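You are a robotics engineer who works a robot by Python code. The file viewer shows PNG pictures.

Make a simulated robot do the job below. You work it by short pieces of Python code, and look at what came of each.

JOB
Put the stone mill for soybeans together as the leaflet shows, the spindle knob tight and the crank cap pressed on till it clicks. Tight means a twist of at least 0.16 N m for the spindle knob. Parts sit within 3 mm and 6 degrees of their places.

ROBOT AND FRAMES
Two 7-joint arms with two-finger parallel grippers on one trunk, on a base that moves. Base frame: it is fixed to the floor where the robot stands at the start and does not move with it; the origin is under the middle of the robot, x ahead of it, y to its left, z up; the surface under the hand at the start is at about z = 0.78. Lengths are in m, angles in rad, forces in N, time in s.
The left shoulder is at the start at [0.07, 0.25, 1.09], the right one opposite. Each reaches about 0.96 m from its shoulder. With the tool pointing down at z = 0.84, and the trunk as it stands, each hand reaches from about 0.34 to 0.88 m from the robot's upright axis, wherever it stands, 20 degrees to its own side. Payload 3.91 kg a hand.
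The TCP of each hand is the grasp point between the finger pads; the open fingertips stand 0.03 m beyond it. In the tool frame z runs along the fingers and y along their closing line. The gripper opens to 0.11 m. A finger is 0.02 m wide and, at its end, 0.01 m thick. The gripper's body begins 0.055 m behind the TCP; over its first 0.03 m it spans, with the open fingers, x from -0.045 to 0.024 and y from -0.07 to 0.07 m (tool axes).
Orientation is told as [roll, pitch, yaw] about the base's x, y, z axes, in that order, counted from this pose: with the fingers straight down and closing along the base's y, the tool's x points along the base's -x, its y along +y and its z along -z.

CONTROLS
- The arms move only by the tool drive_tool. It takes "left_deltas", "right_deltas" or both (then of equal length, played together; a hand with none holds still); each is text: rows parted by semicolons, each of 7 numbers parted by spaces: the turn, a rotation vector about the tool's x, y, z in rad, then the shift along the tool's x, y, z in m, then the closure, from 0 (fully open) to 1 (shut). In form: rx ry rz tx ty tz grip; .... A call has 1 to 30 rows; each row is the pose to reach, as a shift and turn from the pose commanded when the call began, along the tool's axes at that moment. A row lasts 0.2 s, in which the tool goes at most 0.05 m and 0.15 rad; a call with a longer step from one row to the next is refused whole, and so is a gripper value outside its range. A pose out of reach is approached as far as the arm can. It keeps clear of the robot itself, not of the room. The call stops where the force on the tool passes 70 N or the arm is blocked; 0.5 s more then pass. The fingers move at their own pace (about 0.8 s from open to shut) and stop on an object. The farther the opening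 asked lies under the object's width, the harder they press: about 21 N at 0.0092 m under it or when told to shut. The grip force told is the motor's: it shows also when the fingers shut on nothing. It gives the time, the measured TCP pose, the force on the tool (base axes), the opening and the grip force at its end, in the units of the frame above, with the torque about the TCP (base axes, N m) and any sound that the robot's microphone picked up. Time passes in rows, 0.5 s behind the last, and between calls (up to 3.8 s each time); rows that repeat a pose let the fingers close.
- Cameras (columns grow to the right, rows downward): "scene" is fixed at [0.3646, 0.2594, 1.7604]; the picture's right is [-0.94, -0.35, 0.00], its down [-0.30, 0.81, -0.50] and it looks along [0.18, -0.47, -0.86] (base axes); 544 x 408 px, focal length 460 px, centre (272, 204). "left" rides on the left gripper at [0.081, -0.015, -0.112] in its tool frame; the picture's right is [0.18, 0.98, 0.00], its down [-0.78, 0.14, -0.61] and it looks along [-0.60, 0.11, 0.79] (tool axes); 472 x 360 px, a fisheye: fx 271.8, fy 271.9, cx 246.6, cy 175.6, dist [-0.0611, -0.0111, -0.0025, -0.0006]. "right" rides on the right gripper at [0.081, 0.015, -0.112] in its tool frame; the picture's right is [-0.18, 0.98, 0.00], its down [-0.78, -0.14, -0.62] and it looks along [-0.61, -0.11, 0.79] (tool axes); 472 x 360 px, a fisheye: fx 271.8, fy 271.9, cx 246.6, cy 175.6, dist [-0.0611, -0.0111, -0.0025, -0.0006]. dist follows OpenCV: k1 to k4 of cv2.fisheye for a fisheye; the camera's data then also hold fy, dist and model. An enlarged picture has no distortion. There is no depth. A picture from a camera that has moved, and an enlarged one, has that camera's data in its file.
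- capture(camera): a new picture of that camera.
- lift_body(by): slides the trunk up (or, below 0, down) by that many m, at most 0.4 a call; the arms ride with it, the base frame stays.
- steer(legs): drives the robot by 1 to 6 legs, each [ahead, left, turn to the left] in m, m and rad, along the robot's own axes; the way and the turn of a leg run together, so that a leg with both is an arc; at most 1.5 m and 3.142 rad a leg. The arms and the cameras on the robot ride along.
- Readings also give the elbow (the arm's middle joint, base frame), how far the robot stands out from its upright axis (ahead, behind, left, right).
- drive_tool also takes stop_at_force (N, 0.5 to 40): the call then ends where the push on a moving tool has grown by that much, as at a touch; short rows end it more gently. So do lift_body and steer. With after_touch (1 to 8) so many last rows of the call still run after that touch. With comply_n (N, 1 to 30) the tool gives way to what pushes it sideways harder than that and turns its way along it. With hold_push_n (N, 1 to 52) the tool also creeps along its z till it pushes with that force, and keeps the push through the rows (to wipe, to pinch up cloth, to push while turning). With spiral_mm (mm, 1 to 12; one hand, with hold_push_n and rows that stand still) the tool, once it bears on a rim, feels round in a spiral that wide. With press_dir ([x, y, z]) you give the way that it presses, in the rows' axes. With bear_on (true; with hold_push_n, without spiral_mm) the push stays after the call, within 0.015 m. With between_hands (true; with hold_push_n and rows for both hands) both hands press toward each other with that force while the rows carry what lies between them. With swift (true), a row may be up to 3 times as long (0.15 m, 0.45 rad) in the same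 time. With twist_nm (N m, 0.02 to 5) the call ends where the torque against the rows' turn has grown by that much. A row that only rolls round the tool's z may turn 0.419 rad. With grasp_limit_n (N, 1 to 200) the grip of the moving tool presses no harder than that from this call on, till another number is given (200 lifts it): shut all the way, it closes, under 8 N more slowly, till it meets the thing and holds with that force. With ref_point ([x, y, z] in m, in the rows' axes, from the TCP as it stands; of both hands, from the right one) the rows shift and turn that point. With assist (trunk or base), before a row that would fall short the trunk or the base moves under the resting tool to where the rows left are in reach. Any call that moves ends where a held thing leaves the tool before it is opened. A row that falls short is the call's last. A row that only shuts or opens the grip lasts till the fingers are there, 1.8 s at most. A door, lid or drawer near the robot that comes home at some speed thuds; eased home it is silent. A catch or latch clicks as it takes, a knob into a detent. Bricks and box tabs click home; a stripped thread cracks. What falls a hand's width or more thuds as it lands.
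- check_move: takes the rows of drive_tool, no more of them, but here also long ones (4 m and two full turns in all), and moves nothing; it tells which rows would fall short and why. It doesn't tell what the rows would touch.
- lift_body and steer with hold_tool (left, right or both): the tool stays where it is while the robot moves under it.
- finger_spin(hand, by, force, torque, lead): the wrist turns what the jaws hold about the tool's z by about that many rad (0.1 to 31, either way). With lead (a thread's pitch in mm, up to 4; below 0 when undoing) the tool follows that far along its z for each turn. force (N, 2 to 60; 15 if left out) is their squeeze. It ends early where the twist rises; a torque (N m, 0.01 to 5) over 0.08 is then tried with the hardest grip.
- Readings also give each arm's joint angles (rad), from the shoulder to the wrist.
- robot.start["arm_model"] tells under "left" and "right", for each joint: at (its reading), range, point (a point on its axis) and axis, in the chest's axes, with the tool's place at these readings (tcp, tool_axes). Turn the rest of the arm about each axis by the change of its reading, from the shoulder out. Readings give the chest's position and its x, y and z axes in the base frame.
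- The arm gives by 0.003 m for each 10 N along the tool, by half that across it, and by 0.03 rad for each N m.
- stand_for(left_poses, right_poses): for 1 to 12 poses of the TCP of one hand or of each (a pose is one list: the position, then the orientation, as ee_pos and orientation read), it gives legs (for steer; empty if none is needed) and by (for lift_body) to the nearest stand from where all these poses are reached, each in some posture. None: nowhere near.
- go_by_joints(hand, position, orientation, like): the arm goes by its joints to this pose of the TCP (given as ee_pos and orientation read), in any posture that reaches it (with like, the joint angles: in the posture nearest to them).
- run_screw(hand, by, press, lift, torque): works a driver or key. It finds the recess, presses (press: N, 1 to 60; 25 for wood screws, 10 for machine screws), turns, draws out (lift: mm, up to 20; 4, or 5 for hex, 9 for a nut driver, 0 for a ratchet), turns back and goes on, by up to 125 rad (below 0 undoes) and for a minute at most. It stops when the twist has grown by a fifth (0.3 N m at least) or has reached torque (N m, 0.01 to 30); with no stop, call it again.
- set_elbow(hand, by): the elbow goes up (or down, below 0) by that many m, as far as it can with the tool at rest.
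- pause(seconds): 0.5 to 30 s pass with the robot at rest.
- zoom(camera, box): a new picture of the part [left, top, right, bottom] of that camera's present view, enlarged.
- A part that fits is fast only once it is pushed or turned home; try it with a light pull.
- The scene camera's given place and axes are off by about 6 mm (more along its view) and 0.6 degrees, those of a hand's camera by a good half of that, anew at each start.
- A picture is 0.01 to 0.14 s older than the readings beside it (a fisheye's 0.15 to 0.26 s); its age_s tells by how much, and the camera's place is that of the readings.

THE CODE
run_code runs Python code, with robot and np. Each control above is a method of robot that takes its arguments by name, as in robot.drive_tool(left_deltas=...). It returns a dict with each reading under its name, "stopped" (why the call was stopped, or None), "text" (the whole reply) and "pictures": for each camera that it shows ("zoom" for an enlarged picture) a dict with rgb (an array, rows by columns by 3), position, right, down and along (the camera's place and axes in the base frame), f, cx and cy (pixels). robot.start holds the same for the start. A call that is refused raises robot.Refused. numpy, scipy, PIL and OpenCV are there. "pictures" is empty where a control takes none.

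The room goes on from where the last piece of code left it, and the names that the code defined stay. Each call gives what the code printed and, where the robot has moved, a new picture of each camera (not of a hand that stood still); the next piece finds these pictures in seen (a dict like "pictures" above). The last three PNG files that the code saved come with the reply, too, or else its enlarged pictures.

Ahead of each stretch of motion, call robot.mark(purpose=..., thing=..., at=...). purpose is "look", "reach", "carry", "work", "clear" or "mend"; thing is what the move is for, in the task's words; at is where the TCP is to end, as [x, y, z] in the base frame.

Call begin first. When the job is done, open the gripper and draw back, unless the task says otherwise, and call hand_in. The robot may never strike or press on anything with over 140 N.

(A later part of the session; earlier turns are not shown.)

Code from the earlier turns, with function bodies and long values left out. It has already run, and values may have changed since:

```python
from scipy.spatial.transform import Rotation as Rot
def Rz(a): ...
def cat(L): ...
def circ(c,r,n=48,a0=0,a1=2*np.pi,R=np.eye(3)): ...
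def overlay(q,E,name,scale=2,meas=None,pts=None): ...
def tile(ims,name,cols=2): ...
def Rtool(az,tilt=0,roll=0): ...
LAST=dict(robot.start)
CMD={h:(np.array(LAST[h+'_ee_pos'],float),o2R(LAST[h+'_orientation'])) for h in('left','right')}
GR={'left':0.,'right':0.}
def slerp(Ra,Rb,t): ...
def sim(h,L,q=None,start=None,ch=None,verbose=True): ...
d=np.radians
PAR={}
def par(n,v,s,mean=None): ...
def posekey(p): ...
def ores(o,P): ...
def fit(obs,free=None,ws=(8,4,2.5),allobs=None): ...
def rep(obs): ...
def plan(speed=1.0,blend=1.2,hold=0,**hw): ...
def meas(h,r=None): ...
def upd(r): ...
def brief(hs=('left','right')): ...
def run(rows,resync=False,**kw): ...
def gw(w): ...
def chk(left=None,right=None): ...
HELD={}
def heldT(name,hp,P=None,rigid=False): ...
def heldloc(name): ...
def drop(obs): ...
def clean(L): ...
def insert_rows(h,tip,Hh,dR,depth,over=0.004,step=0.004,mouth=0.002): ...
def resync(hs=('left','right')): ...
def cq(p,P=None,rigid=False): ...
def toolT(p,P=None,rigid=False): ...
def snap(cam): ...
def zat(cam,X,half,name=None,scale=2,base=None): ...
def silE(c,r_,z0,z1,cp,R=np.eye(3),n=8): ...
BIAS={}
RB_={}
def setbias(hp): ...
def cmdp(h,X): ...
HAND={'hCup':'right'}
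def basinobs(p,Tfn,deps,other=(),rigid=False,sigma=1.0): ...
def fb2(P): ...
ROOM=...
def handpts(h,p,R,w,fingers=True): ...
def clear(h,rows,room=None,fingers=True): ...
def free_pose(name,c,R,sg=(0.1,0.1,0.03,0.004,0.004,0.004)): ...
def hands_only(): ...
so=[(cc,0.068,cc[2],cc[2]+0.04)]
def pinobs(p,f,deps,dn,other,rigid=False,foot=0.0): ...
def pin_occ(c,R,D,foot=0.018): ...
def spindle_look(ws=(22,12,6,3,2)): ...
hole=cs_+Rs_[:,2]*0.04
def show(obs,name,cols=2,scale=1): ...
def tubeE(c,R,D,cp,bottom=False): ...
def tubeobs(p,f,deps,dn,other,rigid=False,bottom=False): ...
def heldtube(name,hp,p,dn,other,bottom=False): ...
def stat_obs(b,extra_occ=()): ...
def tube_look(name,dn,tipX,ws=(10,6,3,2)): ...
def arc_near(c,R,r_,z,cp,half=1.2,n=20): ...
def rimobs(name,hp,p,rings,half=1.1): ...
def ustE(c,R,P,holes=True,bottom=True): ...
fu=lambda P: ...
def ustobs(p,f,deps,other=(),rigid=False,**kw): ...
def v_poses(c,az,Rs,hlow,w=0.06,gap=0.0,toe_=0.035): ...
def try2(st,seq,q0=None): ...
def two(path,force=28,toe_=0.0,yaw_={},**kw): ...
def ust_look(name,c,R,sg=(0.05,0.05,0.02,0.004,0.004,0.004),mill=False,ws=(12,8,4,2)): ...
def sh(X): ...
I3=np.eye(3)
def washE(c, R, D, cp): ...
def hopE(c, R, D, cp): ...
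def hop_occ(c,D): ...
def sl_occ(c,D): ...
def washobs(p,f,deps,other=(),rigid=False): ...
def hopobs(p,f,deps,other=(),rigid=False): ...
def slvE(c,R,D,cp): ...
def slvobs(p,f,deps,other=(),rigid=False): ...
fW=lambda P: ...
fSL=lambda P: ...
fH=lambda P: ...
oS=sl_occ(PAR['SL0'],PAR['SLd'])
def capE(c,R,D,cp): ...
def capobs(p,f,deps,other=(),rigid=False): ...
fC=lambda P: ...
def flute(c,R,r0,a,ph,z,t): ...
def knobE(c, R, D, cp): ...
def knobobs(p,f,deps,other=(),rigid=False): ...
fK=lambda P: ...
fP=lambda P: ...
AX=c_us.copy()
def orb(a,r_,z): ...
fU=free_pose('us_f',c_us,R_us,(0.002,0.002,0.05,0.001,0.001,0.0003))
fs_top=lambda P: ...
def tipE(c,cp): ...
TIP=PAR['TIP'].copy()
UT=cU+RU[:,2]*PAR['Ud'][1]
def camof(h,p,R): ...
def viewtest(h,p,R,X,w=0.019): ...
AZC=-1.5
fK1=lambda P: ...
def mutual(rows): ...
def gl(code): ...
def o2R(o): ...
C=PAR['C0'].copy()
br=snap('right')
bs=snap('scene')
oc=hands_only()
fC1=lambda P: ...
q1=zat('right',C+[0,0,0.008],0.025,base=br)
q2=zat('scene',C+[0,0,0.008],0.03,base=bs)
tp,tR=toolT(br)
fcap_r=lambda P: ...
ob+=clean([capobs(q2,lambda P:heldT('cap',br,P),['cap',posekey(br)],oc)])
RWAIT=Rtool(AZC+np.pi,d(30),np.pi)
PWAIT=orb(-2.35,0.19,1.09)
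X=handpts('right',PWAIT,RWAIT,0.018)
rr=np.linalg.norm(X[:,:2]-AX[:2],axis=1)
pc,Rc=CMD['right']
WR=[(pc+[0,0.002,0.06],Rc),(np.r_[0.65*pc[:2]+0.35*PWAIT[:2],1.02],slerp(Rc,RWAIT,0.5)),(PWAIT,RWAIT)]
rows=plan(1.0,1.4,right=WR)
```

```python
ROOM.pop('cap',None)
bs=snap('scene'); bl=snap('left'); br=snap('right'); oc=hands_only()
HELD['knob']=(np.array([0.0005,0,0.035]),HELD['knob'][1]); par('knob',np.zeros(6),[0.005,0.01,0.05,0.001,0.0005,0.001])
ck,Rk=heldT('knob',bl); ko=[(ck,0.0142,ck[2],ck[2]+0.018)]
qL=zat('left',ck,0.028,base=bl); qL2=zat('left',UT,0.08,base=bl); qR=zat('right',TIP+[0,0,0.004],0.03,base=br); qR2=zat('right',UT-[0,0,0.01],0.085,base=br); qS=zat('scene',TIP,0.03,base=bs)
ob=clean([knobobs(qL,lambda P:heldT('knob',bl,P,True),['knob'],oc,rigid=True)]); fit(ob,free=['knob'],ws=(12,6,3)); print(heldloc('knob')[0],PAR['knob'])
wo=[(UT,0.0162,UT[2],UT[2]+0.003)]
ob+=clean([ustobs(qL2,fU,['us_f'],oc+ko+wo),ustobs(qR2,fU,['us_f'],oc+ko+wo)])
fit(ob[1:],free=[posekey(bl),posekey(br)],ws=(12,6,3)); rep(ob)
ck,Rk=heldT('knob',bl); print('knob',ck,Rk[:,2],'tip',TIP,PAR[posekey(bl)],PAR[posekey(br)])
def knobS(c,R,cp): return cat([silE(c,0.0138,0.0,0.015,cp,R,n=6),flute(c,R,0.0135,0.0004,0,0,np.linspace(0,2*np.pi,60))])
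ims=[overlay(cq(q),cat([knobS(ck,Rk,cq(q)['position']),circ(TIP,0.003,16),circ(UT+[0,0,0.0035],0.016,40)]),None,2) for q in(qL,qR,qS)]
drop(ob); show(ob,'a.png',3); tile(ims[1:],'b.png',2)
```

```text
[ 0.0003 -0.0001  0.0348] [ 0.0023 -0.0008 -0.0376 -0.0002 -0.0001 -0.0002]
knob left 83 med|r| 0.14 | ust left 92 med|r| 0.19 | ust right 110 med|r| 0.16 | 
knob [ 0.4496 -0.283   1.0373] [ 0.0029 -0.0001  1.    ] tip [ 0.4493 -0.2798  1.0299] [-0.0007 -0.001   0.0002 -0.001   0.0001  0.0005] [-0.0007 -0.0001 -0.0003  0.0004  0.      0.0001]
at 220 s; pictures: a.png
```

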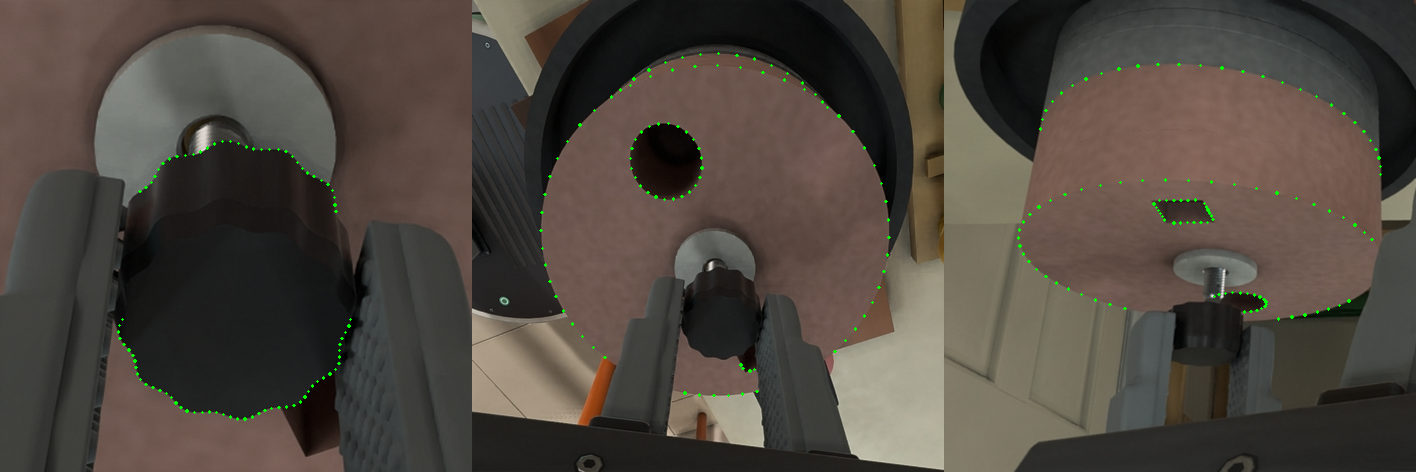

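```python
ims=[overlay(cq(q),cat([knobS(ck,Rk,cq(q)['position']),circ(TIP,0.003,16),circ(UT+[0,0,0.0035],0.016,40)]),None,2) for q in(qR,qS)]
tile([ims[0].resize((850,850)),ims[1].resize((850,638))],'b.png',2)
```

```text
at 220 s; pictures: b.png
```

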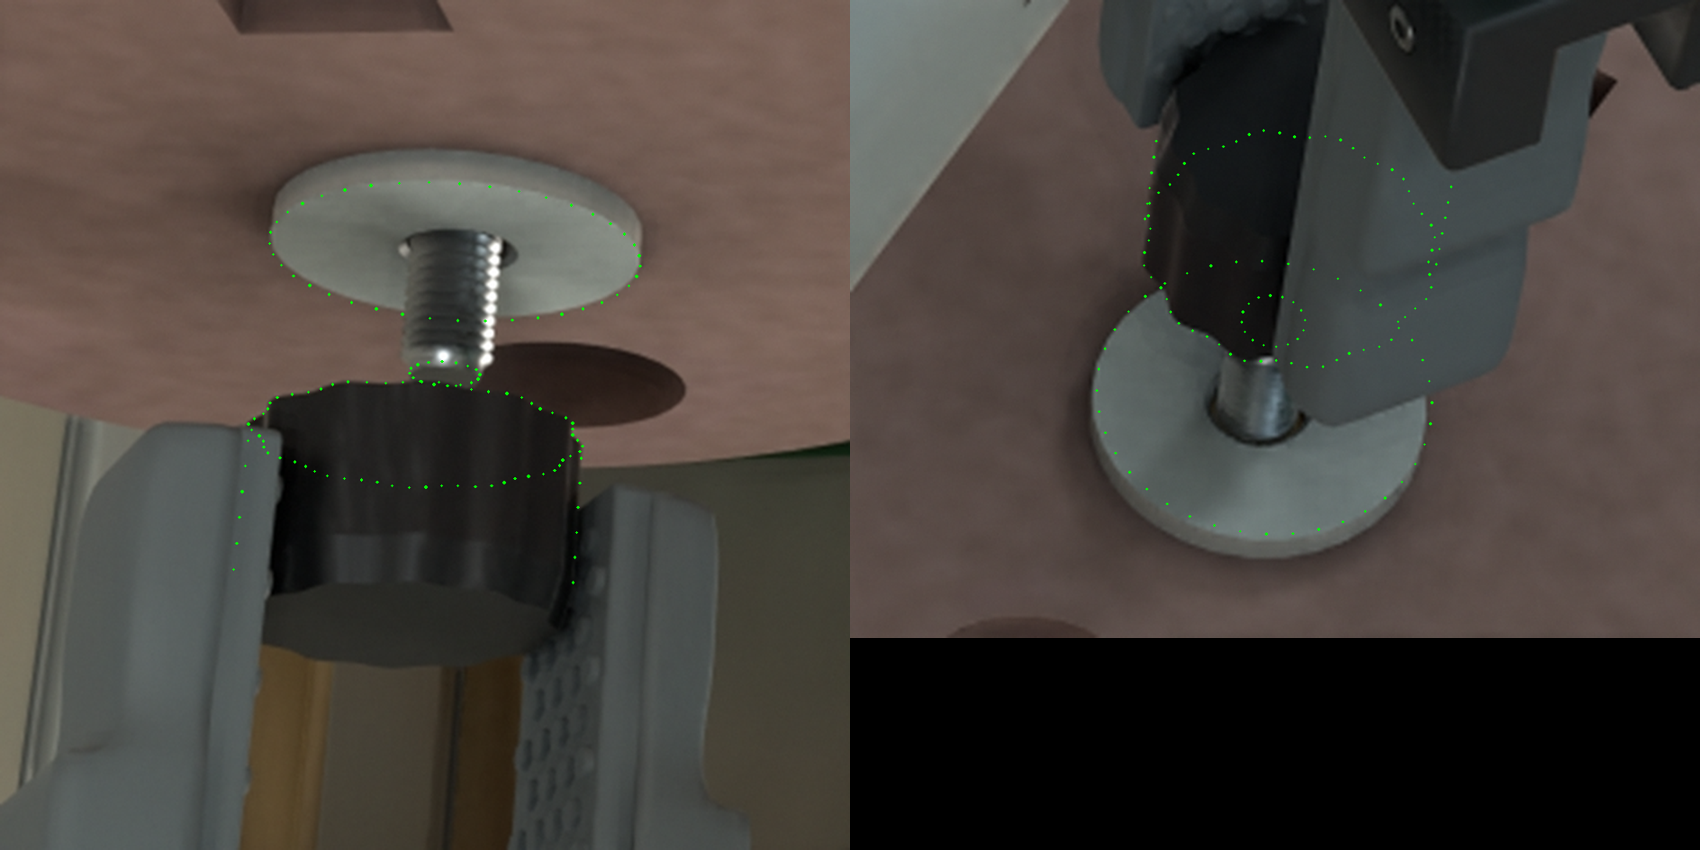

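```python
dR=Rot.from_rotvec(np.cross(Rk[:,2],[0,0,1.])).as_matrix()
rows=insert_rows('left',ck,TIP,dR,0.011,over=0.001,step=0.002,mouth=0.003)
robot.mark(purpose='carry',thing='spindle knob',at=[float(v) for v in rows[3][0]])
r=run({'left':rows},stop_at_force=4.0)
def knob_look(name='a.png'):
    global bs,bl,br,ck,Rk
    bl=snap('left'); br=snap('right'); oc=hands_only(); ck,Rk=heldT('knob',bl); ko=[(ck,0.0142,ck[2],ck[2]+0.018)]
    qL=zat('left',ck+[0,0,0.005],0.028,base=bl); qL2=zat('left',UT,0.08,base=bl); qR=zat('right',TIP,0.03,base=br)
    ob=clean([ustobs(qL2,fU,['us_f'],oc+ko+wo)]); fit(ob,free=[posekey(bl)],ws=(12,6,3)); drop(ob)
    ck,Rk=heldT('knob',bl); print('knob',ck,Rk[:,2],'minus tip mm',np.round((ck-TIP)*1000,1))
    tile([overlay(cq(qR),cat([knobS(ck,Rk,cq(qR)['position']),circ(UT+[0,0,0.0033],0.016,40)]),None,2),overlay(cq(qL),None,None,2)],name,2)
knob_look()
```

```text
>> left joints allow a turn about the tool's z of: [5.411, -0.524] / stopped in row 9 (left hand): the force on the tool changed by as much as was asked; the commanded pose now lies on the row's line, as far along as the tool got
left t 221.9 pos [ 0.4487 -0.2809  1.0594] err mm [-0.2 -1.5  6.2] rot [0.001 0.002 0.005] F [0.5, 0.7, -0.5] T [0.05, -0.02, -0.03] w 0.0271 21.4 q [ 1.36  0.62 -1.51  2.01 -1.75  1.58  2.55]
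STOPPED stopped in row 9 (left hand): the force on the tool changed by as much as was asked; the commanded pose now lies on the row's line, as far along as the tool got
knob [ 0.449  -0.2795  1.0232] [ 0.0023 -0.0025  1.    ] minus tip mm [-0.3  0.3 -6.7]
at 222 s; pictures: scene, left, a.png
```

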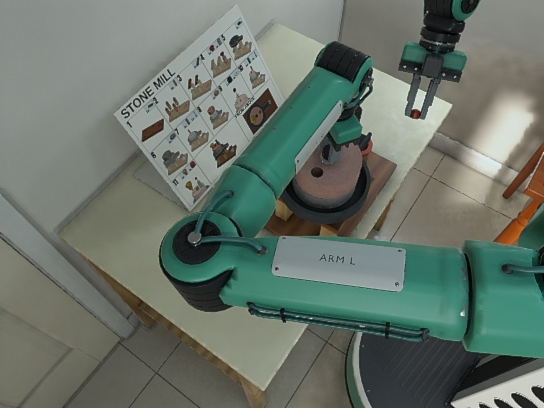

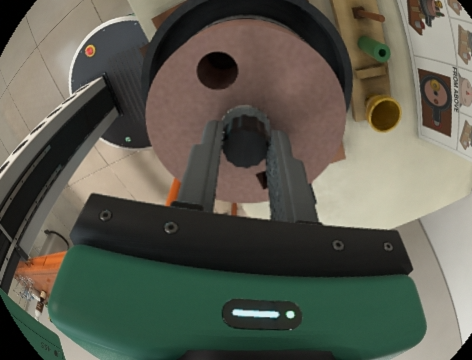

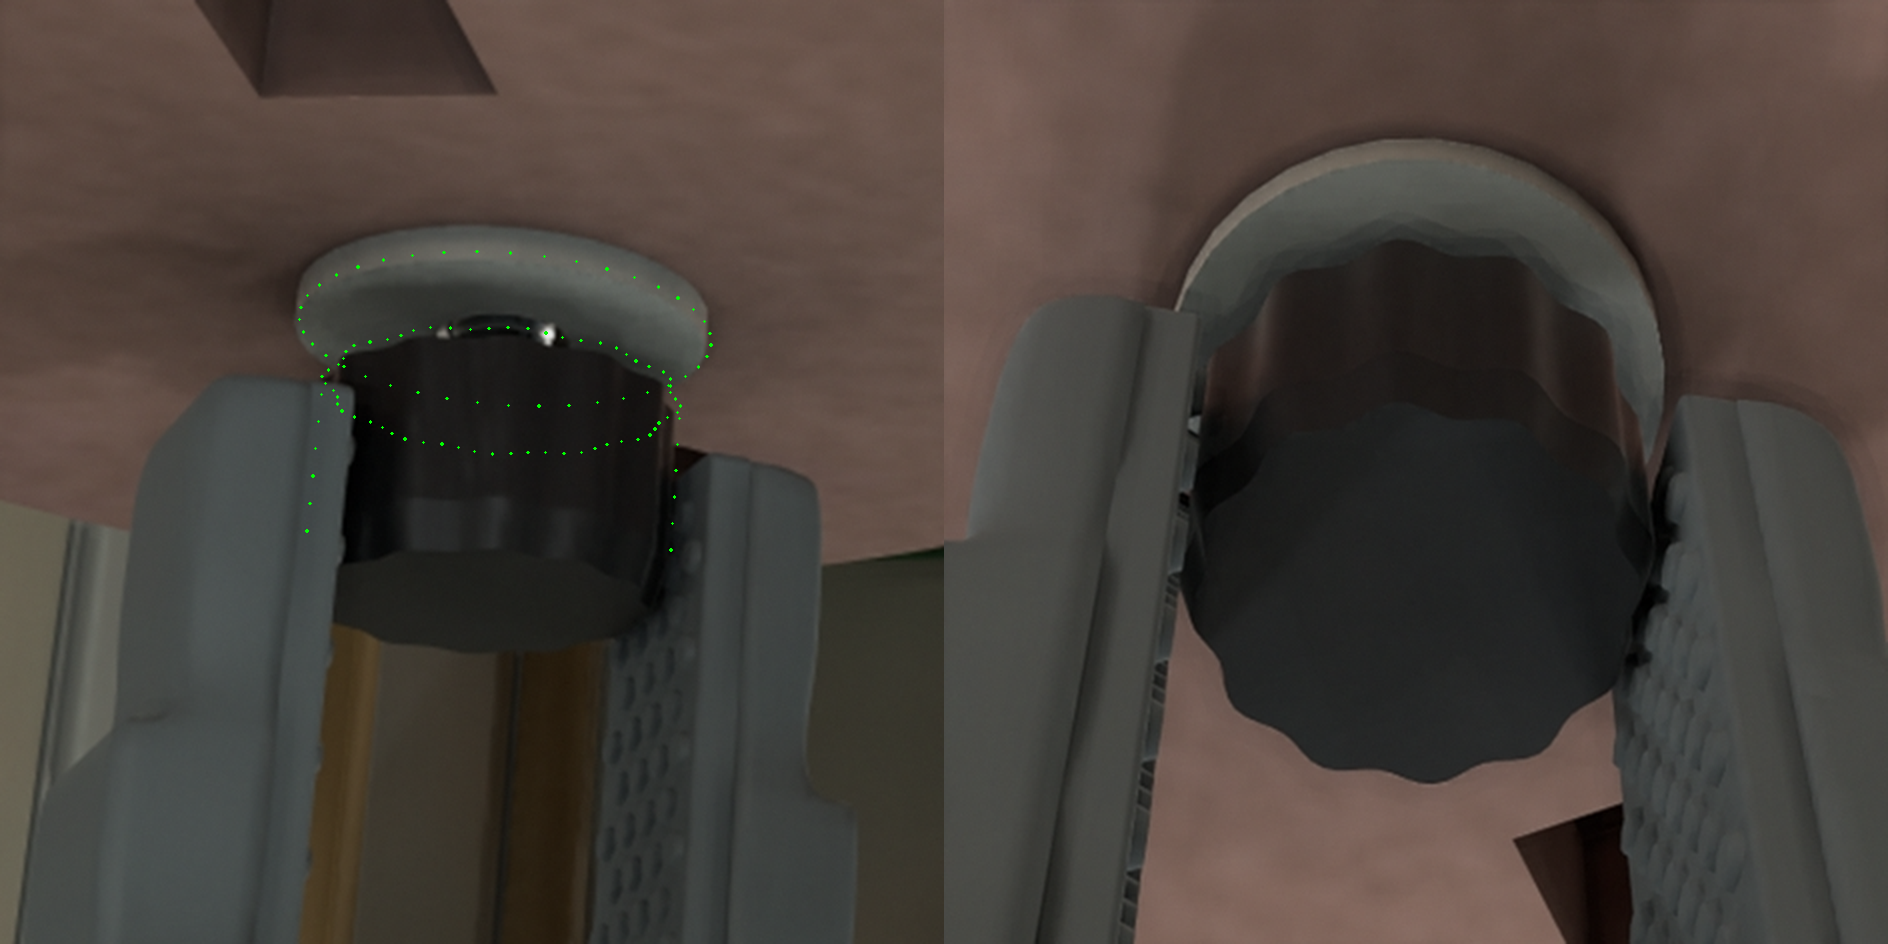

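```python
robot.mark(purpose='work',thing='spindle knob',at=[float(v) for v in meas('left')[0]-[0,0,0.0025]])
r=robot.finger_spin(hand='left',by=12.5,force=15,torque=0.22,lead=1.25); upd(r); print(r['text']); resync(['left']); GR['left']=gw(LAST['left_grip_width'])
br=snap('right'); bl=snap('left'); qR=zat('right',TIP,0.03,base=br); qL=zat('left',TIP,0.028,base=bl)
tile([overlay(cq(qR),cat([circ(np.r_[TIP[:2],z_],0.0138,60) for z_ in(1.0178,1.0232)]),None,2),overlay(cq(qL),None,None,2)],'a.png',2)
```

```text
time: 258.5
left_ee_pos: [0.4507, -0.2805, 1.0575]
left_orientation: [0.008, 0.014, 0.805]
left_force: [-0.1, -0.2, -0.2]
left_mean force: [-0.26, 0.32, -0.13]
left_torque: [0.0, 0.0, -0.02]
left_grip_width: 0.0424
left_finger_force: 0.0
left_joint angles: [1.288, 0.614, -1.429, 2.005, -1.778, 1.637, -0.564]
left_elbow: [0.5024, 0.0852, 1.2294]
right_ee_pos: [0.3146, -0.4143, 1.0897]
right_orientation: [0.006, -0.522, 1.636]
right_force: [0.8, -1.0, -0.4]
right_mean force: [0.03, 0.08, -0.01]
right_torque: [0.05, 0.0, -0.03]
right_grip_width: 0.018
right_finger_force: 21.6
right_joint angles: [1.616, 0.756, -1.806, 2.14, 1.859, -0.988, -0.798]
right_elbow: [0.099, -0.7987, 1.3281]
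trunk travel left (down, up): [-0.754, 0.186]
robot x, y, heading: [-0.0437, -0.1823, -0.403]
stands out: [0.554, 0.29, 0.536, 0.586]
chest position: [-0.0394, -0.1853, 1.3184]
chest axes: [[0.919, -0.3942, -0.0039], [0.3942, 0.919, 0.0002], [0.0035, -0.0017, 1.0]]
fingers rolled: 12.497
strokes: 5
at 259 s; pictures: scene, left, a.png
```

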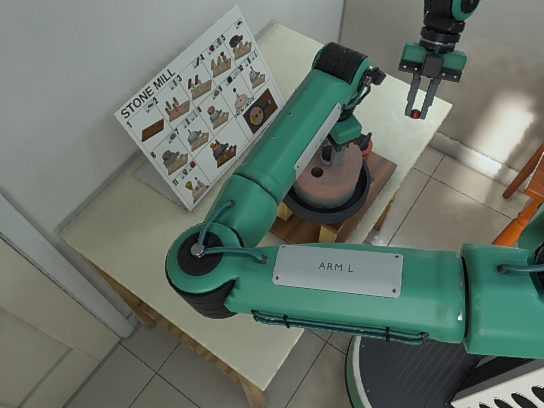

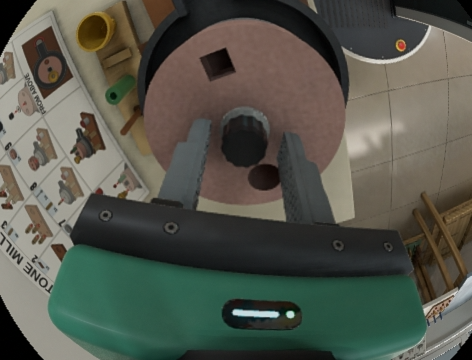

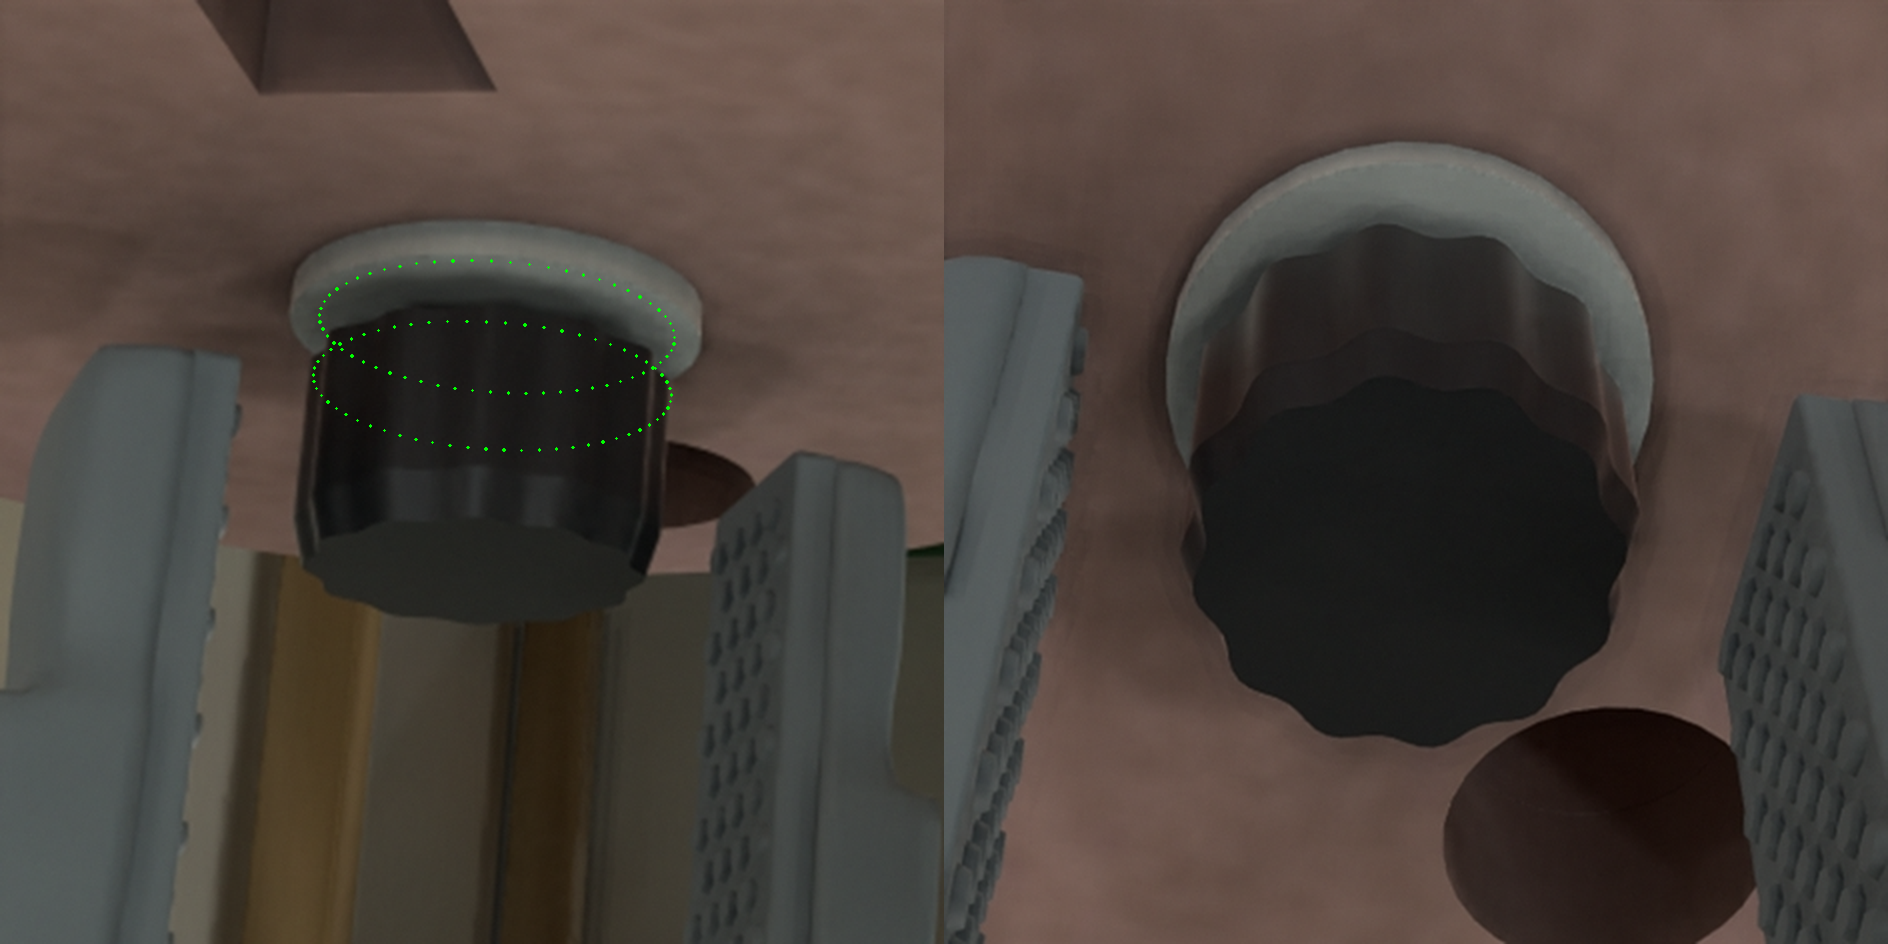

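```python
robot.mark(purpose='work',thing='spindle knob',at=[float(v) for v in meas('left')[0]-[0,0,0.0032]])
r=robot.finger_spin(hand='left',by=25,force=15,torque=0.22,lead=1.25); upd(r); print(r['text']); resync(['left']); GR['left']=gw(LAST['left_grip_width'])
br=snap('right'); bl=snap('left'); qR=zat('right',TIP,0.03,base=br); qL=zat('left',TIP,0.028,base=bl)
tile([overlay(cq(qR),cat([circ(np.r_[TIP[:2],z_],0.0138,60) for z_ in(1.0178,1.0232)]),None,2),overlay(cq(qL),None,None,2)],'a.png',2)
```

```text
time: 311.0
left_ee_pos: [0.4509, -0.2817, 1.0554]
left_orientation: [0.008, 0.021, 0.072]
left_force: [0.7, -0.5, 0.6]
left_mean force: [0.1, -0.16, 0.22]
left_torque: [0.01, -0.01, -0.02]
left_grip_width: 0.0425
left_finger_force: 0.1
left_joint angles: [1.26, 0.607, -1.403, 1.997, -1.789, 1.663, -1.306]
left_elbow: [0.4998, 0.087, 1.2202]
right_ee_pos: [0.3146, -0.4144, 1.0897]
right_orientation: [0.006, -0.522, 1.636]
right_force: [0.0, 0.1, 0.1]
right_mean force: [0.16, 0.05, -0.17]
right_torque: [-0.01, -0.04, 0.0]
right_grip_width: 0.018
right_finger_force: 21.3
right_joint angles: [1.616, 0.756, -1.806, 2.14, 1.859, -0.988, -0.798]
right_elbow: [0.099, -0.7987, 1.3281]
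trunk travel left (down, up): [-0.754, 0.186]
robot x, y, heading: [-0.0437, -0.1823, -0.403]
stands out: [0.544, 0.29, 0.535, 0.586]
chest position: [-0.0395, -0.1853, 1.3184]
chest axes: [[0.919, -0.3942, -0.0039], [0.3942, 0.919, 0.0002], [0.0035, -0.0017, 1.0]]
fingers rolled: 13.23
strokes: 7
stopped: the twist at the wrist rose to the torque asked for
at 311 s; pictures: scene, left, a.png
```

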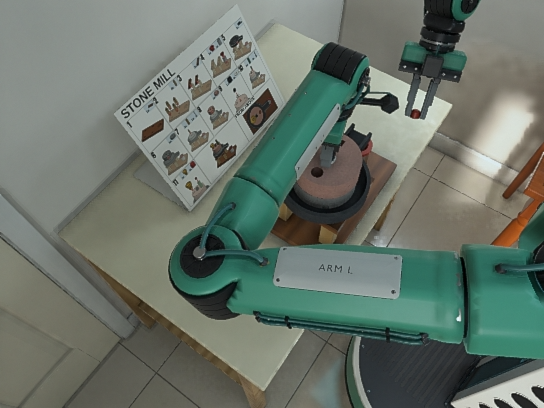

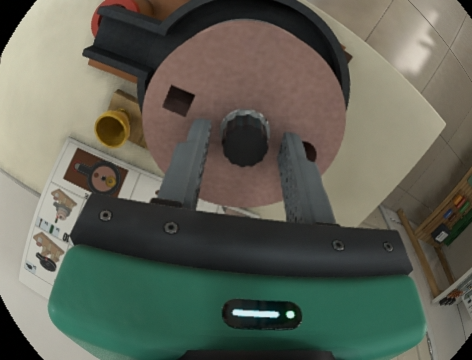

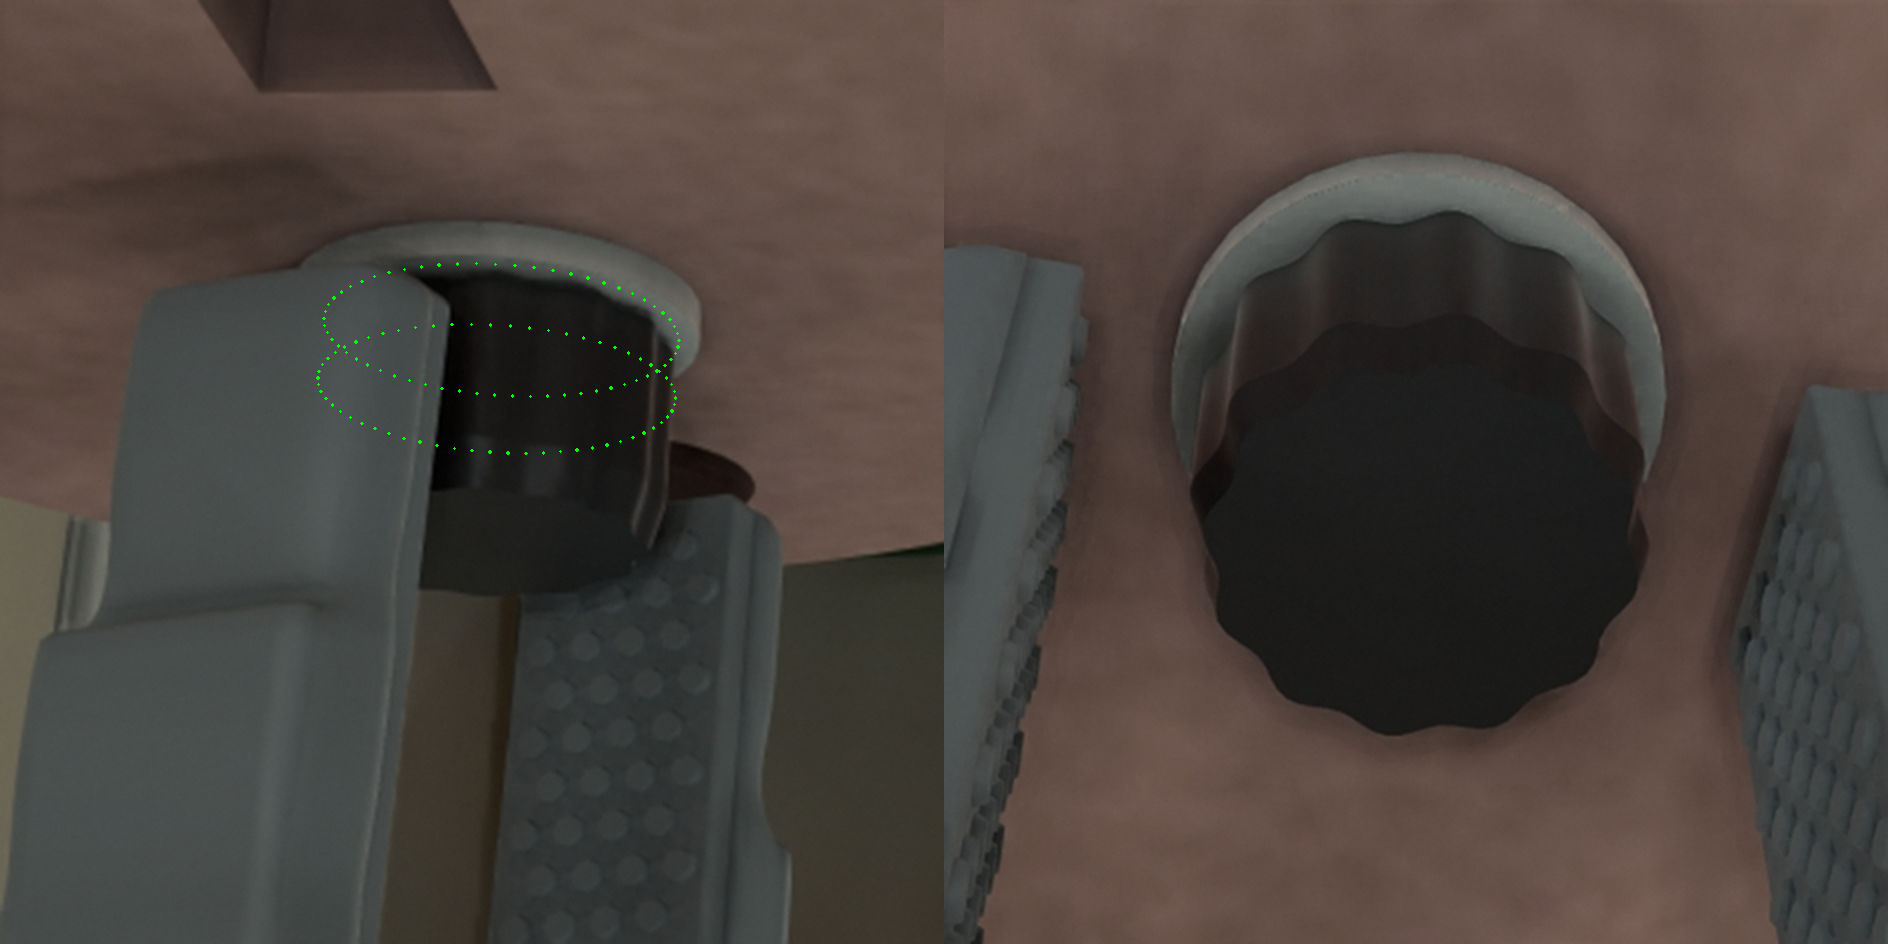

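```python
oc=hands_only(); bs=snap('scene')
qL=zat('left',TIP-[0,0,0.004],0.024,base=bl); qL2=zat('left',UT,0.08,base=bl); qR=zat('right',TIP-[0,0,0.003],0.024,base=br); qR2=zat('right',UT-[0,0,0.01],0.085,base=br)
ko=[(UT,0.0142,1.018,1.036)]
ob=clean([ustobs(qL2,fU,['us_f'],oc+ko+wo),ustobs(qR2,fU,['us_f'],oc+ko+wo)])
fU2=free_pose('us_g',*fU(PAR),(0.002,0.002,0.05,0.0003,0.0003,0.0002))
drop(ob); ob=clean([ustobs(qL2,fU2,['us_g'],oc+ko+wo),ustobs(qR2,fU2,['us_g'],oc+ko+wo),basinobs(zat('right',hole,0.13,base=br),fb2,['bas2','B','Bd'],other=oc+so+[ROOM['ustone']]),basinobs(zat('left',hole,0.13,base=bl),fb2,['bas2','B','Bd'],other=oc+so+[ROOM['ustone']])])
fit(ob,free=['us_g',posekey(bl),posekey(br)],ws=(12,6,3)); rep(ob); print(PAR['us_g'])
par('W2',UT+[0,0,0.0033],0.001); fW2=lambda P:(P['W2'],I3)
bestk=None
for ph in np.arange(4)*np.pi/24:
    par('K2',np.r_[TIP[:2],1.0185,ph],[0.001,0.001,0.002,0.3]); fK2=lambda P:(P['K2'][:3],Rz(P['K2'][3]))
    ob3=clean([knobobs(q,fK2,['K2'],oc) for q in(qL,qR)]+[washobs(q,fW2,['W2'],oc+[(UT,0.015,1.018,1.036)]) for q in(qL,qR)])
    fit(ob3,free=['K2','W2'],ws=(10,6,3)); drop(ob3); e=np.mean(np.concatenate([np.minimum(np.abs(ores(o,PAR)),2) for o in ob3])); print(e,PAR['K2'],PAR['W2'])
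    if bestk is None or e<bestk[0]: bestk=(e,PAR['K2'].copy(),PAR['W2'].copy(),ob3)
PAR['K2'][:]=bestk[1]; PAR['W2'][:]=bestk[2]; drop(ob); show(bestk[3],'a.png',2,scale=2); show(ob,'b.png',4)
```

```text
ust left 90 med|r| 0.11 | ust right 98 med|r| 0.13 | basin right 139 med|r| 0.23 | basin left 110 med|r| 0.16 | 
[-0.0004  0.0004  0.0001  0.0001 -0.0002 -0.0001]
0.43231322131364386 [ 0.4497 -0.2792  1.0181  0.0815] [ 0.4498 -0.2793  1.0173]
0.4412189270437481 [ 0.4497 -0.2792  1.0181  0.0815] [ 0.4498 -0.2793  1.0173]
0.4301499078955616 [ 0.4497 -0.2792  1.0182  0.0816] [ 0.4498 -0.2793  1.0173]
0.49972351746823424 [ 0.4497 -0.2793  1.0182  0.6012] [ 0.4498 -0.2793  1.0173]
at 311 s; pictures: a.png, b.png
```

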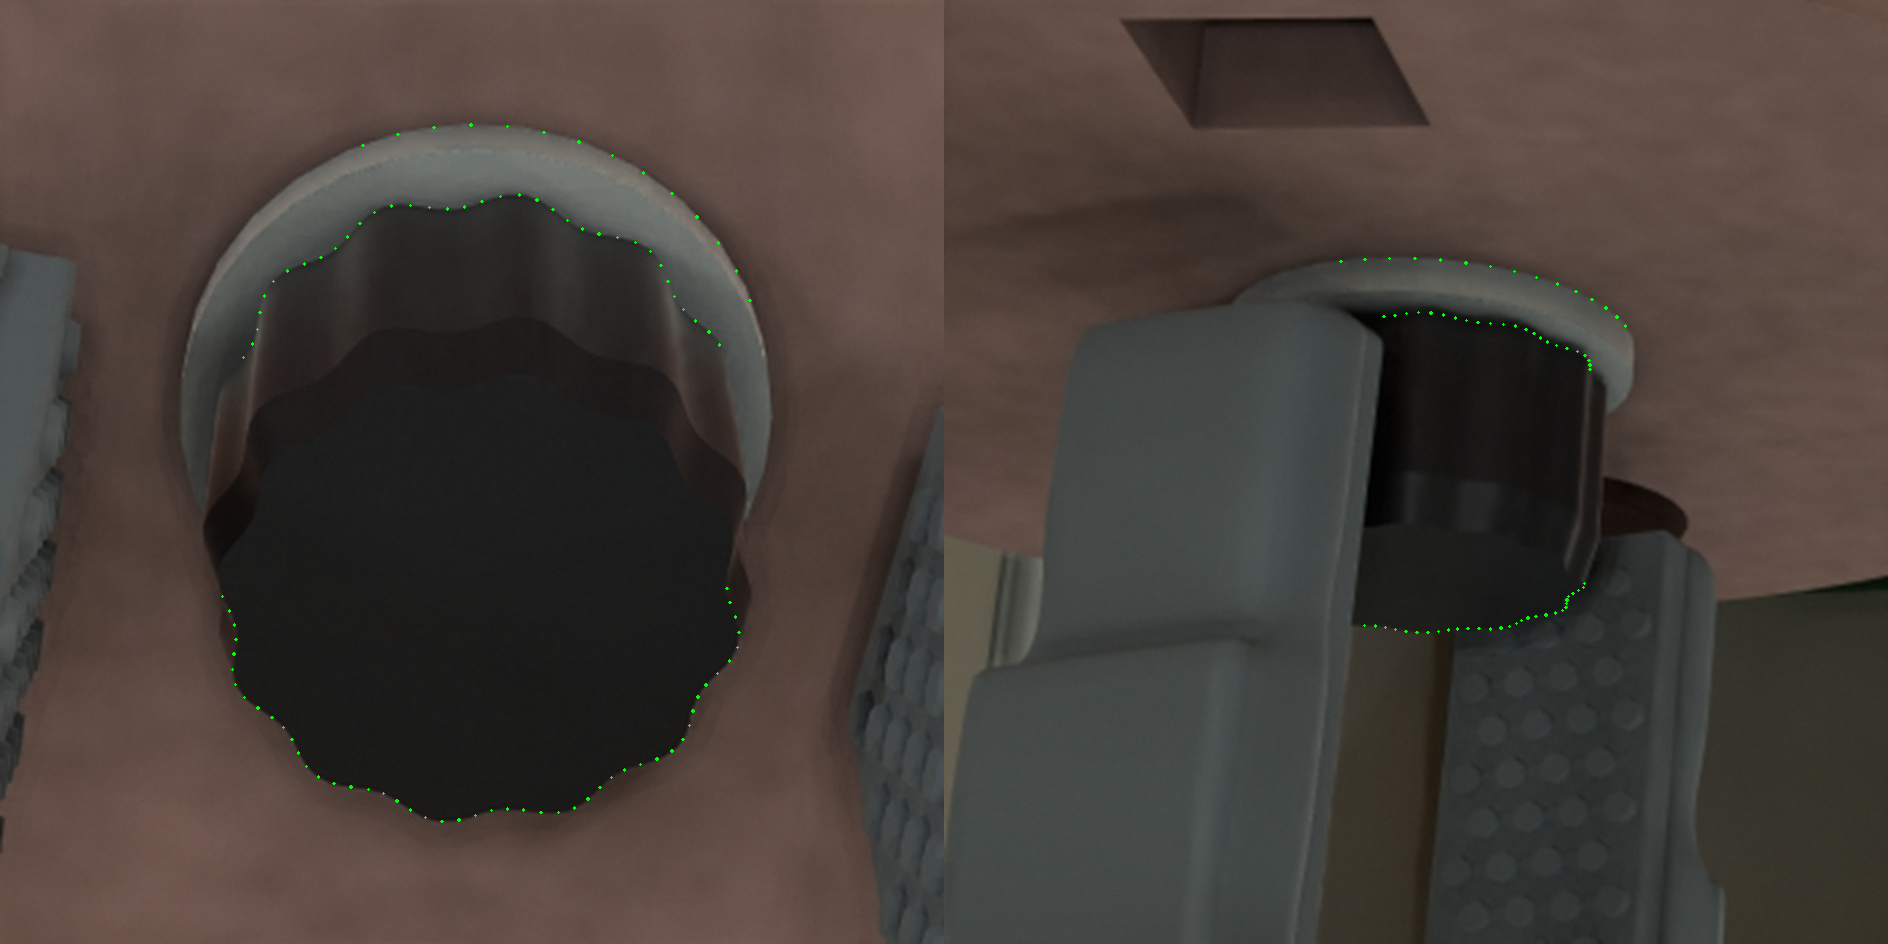

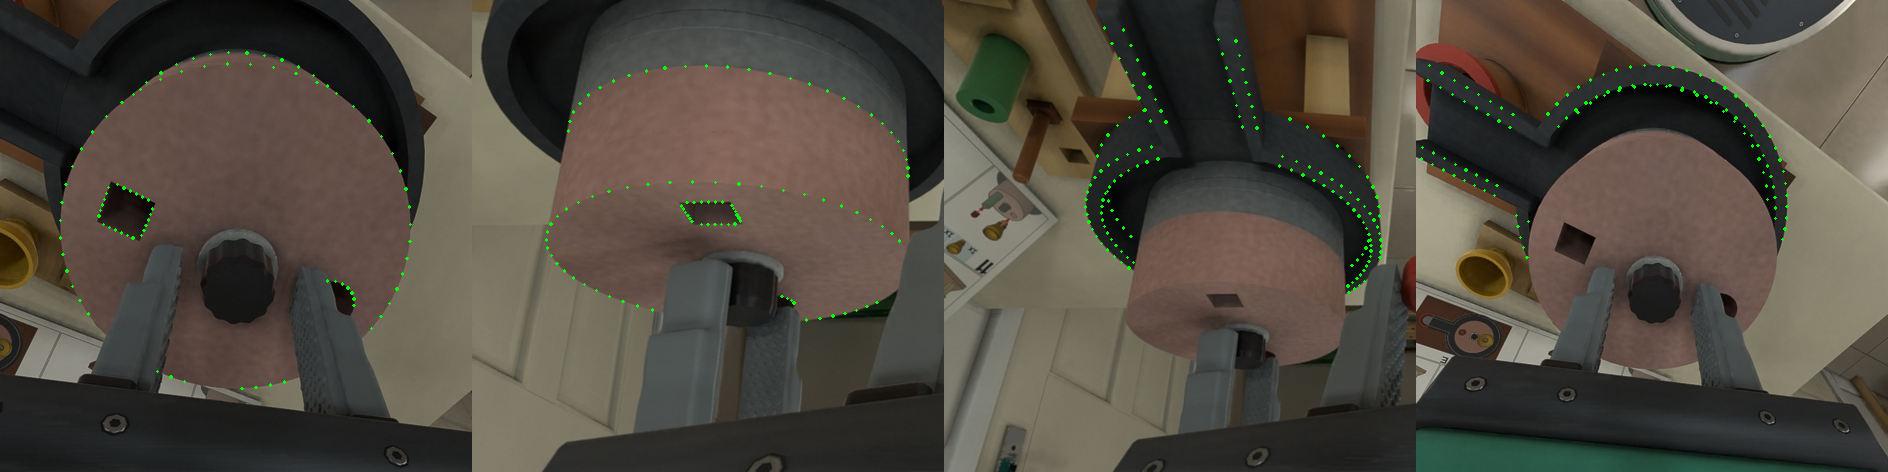

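```python
tp,tR=toolT(bl); off=PAR['K2'][:3]-tp; off=off-tR[:,2]*(tR[:,2]@off); print(off,tR[:,2])
p,R=CMD['left']; p=p+off
robot.mark(purpose='work',thing='spindle knob',at=[float(v) for v in p])
rows=[(p,R,gw(0.034)),(p,R,1.0)]+[(p,R@Rz(a_),1.0) for a_ in np.r_[0.0,0.015,0.03,np.arange(0.04,0.121,0.01)]]
r=run({'left':rows},twist_nm=0.22)
bl=snap('left'); qL=zat('left',TIP-[0,0,0.004],0.024,base=bl); qL2=zat('left',UT,0.08,base=bl); oc=hands_only()
ob=clean([ustobs(qL2,fU2,['us_g'],oc+ko+wo)]); fit(ob,free=[posekey(bl)],ws=(12,6,3)); drop(ob)
par('K3',PAR['K2'].copy(),[0.001,0.001,0.0003,0.2]); fK3=lambda P:(P['K3'][:3],Rz(P['K3'][3])); PAR['K3'][3]-=0.04
ob3=clean([knobobs(qL,fK3,['K3'],oc)]); fit(ob3,free=['K3'],ws=(8,5,3)); rep(ob3); drop(ob3); print(PAR['K2'],PAR['K3']); show(ob3,'a.png',1,scale=2)
print('hand turned',Rot.from_matrix(toolT(bl)[1]@tR.T).as_rotvec())
```

```text
[ 0.0003 -0.0003 -0.    ] [-0.0227  0.005  -0.9997]
>> left joints allow a turn about the tool's z of: [1.571, -4.363] / stopped in row 9 (left hand): the torque grew by the amount asked; the commanded pose is now the measured one
left t 313.7 pos [ 0.4511 -0.2817  1.0556] err mm [-0.1  0.3  0.2] rot [ 0.001 -0.008  0.074] F [0.4, 0.5, 0.2] T [0.04, -0.07, 0.11] w 0.0267 20.7 q [ 1.26  0.61 -1.41  2.   -1.79  1.66 -1.35]
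STOPPED stopped in row 9 (left hand): the torque grew by the amount asked; the commanded pose is now the measured one
knob left 71 med|r| 0.20 | 
[ 0.4497 -0.2792  1.0182  0.0816] [ 0.4495 -0.2792  1.0181  0.0428]
hand turned [ 0.0024 -0.0058 -0.0423]
at 314 s; pictures: scene, left, a.png
```

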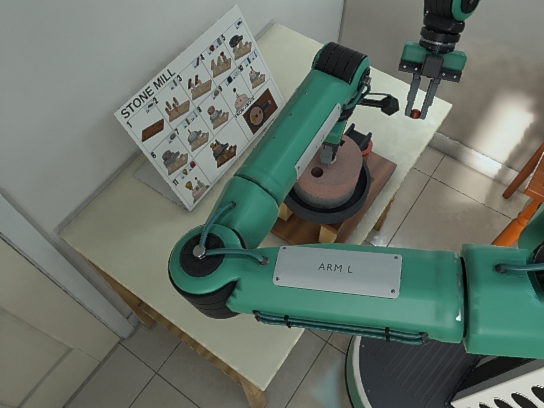

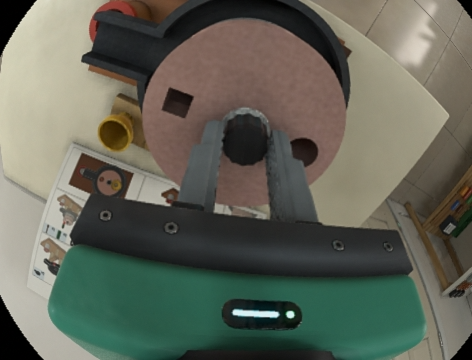

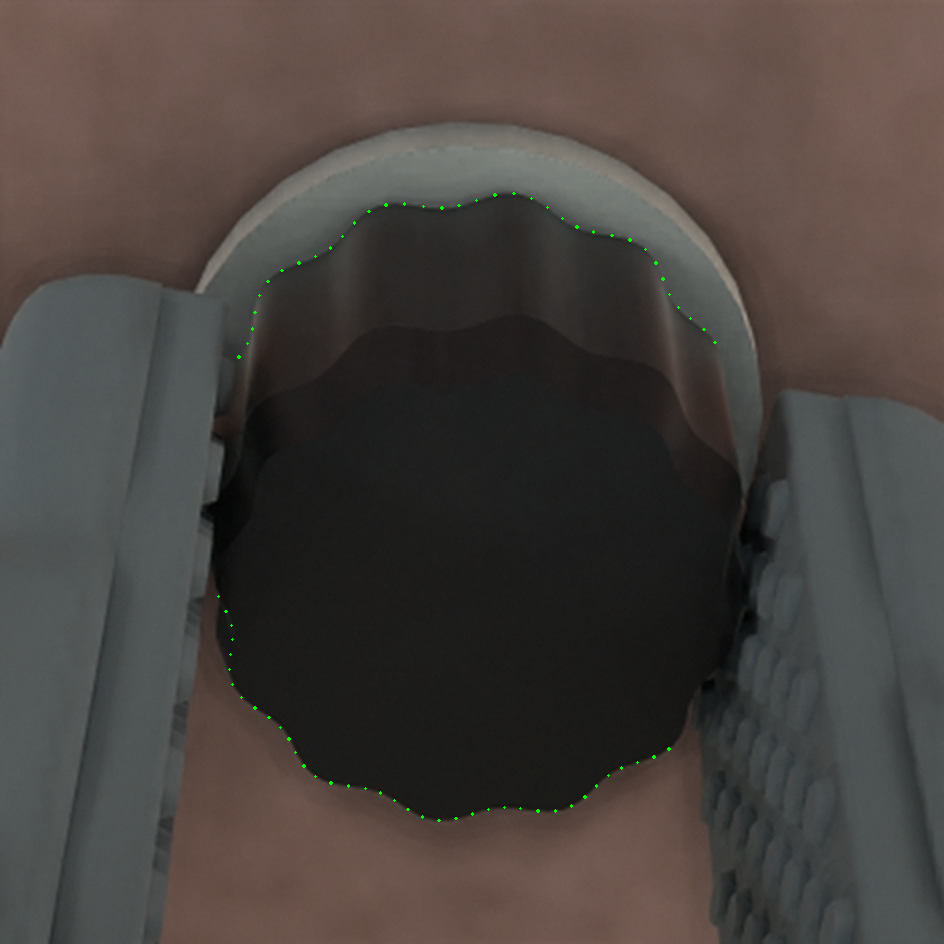

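```python
fU=fU2; cU,RU=fU(PAR); UT=cU+RU[:,2]*PAR['Ud'][1]; SQ=UT+RU[:,0]*PAR['Ud'][5]; FH=UT-RU[:,0]*PAR['Ud'][3]
ROOM.pop('spindle',None); ROOM['knob']=(UT,0.0145,1.014,1.0365)
PN=PAR['P0'][:3].copy(); RP=Rtool(PAR['P0'][5]); BIAS['left']=np.array([-0.0003,0.002,-0.0005])
p,R=CMD['left']
pre=[(p,R,gw(0.042))]*2; GR['left']=gw(0.042)
WL=[(p+[0,0,0.034],R,gw(0.042)),(np.r_[0.75*p[:2]+0.25*PN[:2],1.098],Rtool(-2.35),gw(0.04)),(np.r_[0.25*p[:2]+0.75*PN[:2],1.085],Rtool(-1.35),gw(0.032)),(cmdp('left',np.r_[PN[:2],1.0]),Rtool(-0.55),gw(0.026)),(cmdp('left',np.r_[PN[:2],0.925]),RP,gw(0.024))]
rows=plan(1.0,1.0,left=WL); clear('left',rows['left']); sim('left',WL)
print(mutual({'left':rows['left'],'right':[(*CMD['right'],gw(0.018))]*len(rows['left'])}))
chk(left=WL)
```

```text
left 23 rows; clearance {'basin': (0.064, 22), 'stone': (0.068, 0), 'pin': (0.022, 22), 'sleeve': (0.042, 22), 'ustone': (0.02, 0), 'knob': (0.008, 0)}
[ 0.451 -0.282  1.09 ] [ 1.5   0.61 -1.6   2.   -1.64  1.54 -1.32] err 0.000 elbow [0.52 0.08 1.29]
[ 0.495 -0.288  1.098] [ 1.63  0.6  -1.73  1.89 -1.56  1.44 -0.66] err 0.000 elbow [0.52 0.08 1.34]
[ 0.581 -0.302  1.085] [ 1.61  0.55 -1.74  1.61 -1.54  1.42  0.11] err 0.000 elbow [0.52 0.06 1.33]
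[ 0.625 -0.311  1.   ] [ 1.46  0.49 -1.74  1.39 -1.63  1.34  0.78] err 0.000 elbow [0.52 0.03 1.28]
[ 0.625 -0.311  0.926] [ 1.33  0.45 -1.72  1.31 -1.72  1.27  0.97] err 0.000 elbow [0.51 0.02 1.23]
[0.074 0.076 0.077 0.071 0.068 0.066 0.07  0.073 0.081 0.099 0.122 0.137 0.139 0.144 0.152 0.161 0.167 0.17  0.177 0.188 0.203 0.203 0.203]
left 7 rows: every row is in reach
at 314 s; pictures: scene
```

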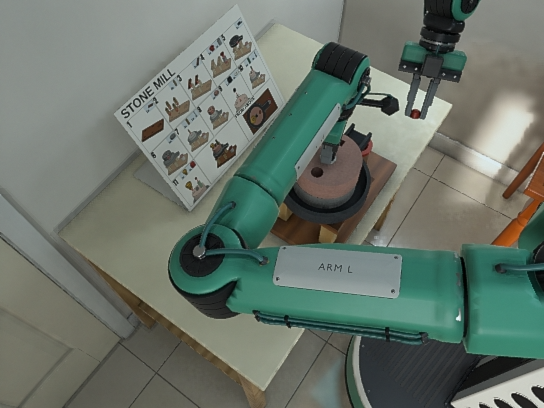

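```python
robot.mark(purpose='reach',thing='crank pin',at=[float(v) for v in WL[-1][0]])
r=run({'left':pre+rows['left']})
bl=snap('left'); oc=hands_only()
q1=zat('left',PN+[0,0,0.035],0.045,base=bl); q2=zat('left',PAR['SL0']+[0,0,0.03],0.045,base=bl)
ob=clean([pinobs(q1,fP,['P0'],'Pd',oS+oc,foot=0.007),slvobs(q2,fSL,['SL0'],oc)])
fit(ob,free=[posekey(bl)],ws=(14,8,4,2.5)); rep(ob); drop(ob); setbias(bl); tp,tR=toolT(bl); print(tR.T@(PN-tp),BIAS['left'],Rot.from_matrix(RB_['left']).as_rotvec()); show(ob,'a.png',2)
```

```text
>> left joints allow a turn about the tool's z of: [3.84, -2.443]
left t 319.9 pos [ 0.6249 -0.3102  0.9254] err mm [-0.2  0.6 -0.1] rot [0.001 0.005 0.001] F [0.3, -0.1, 0.5] T [-0.02, 0.01, 0.02] w 0.0247 0.0 q [ 1.07  0.44 -1.28  1.33 -2.02  1.52  0.9 ]
Pd left 77 med|r| 0.64 | slv left 93 med|r| 0.38 | 
[ 0.0015 -0.0003  0.1191] [-0.0011  0.0022 -0.0024] [-0.0002  0.0056  0.0037]
at 320 s; pictures: scene, left, a.png
```

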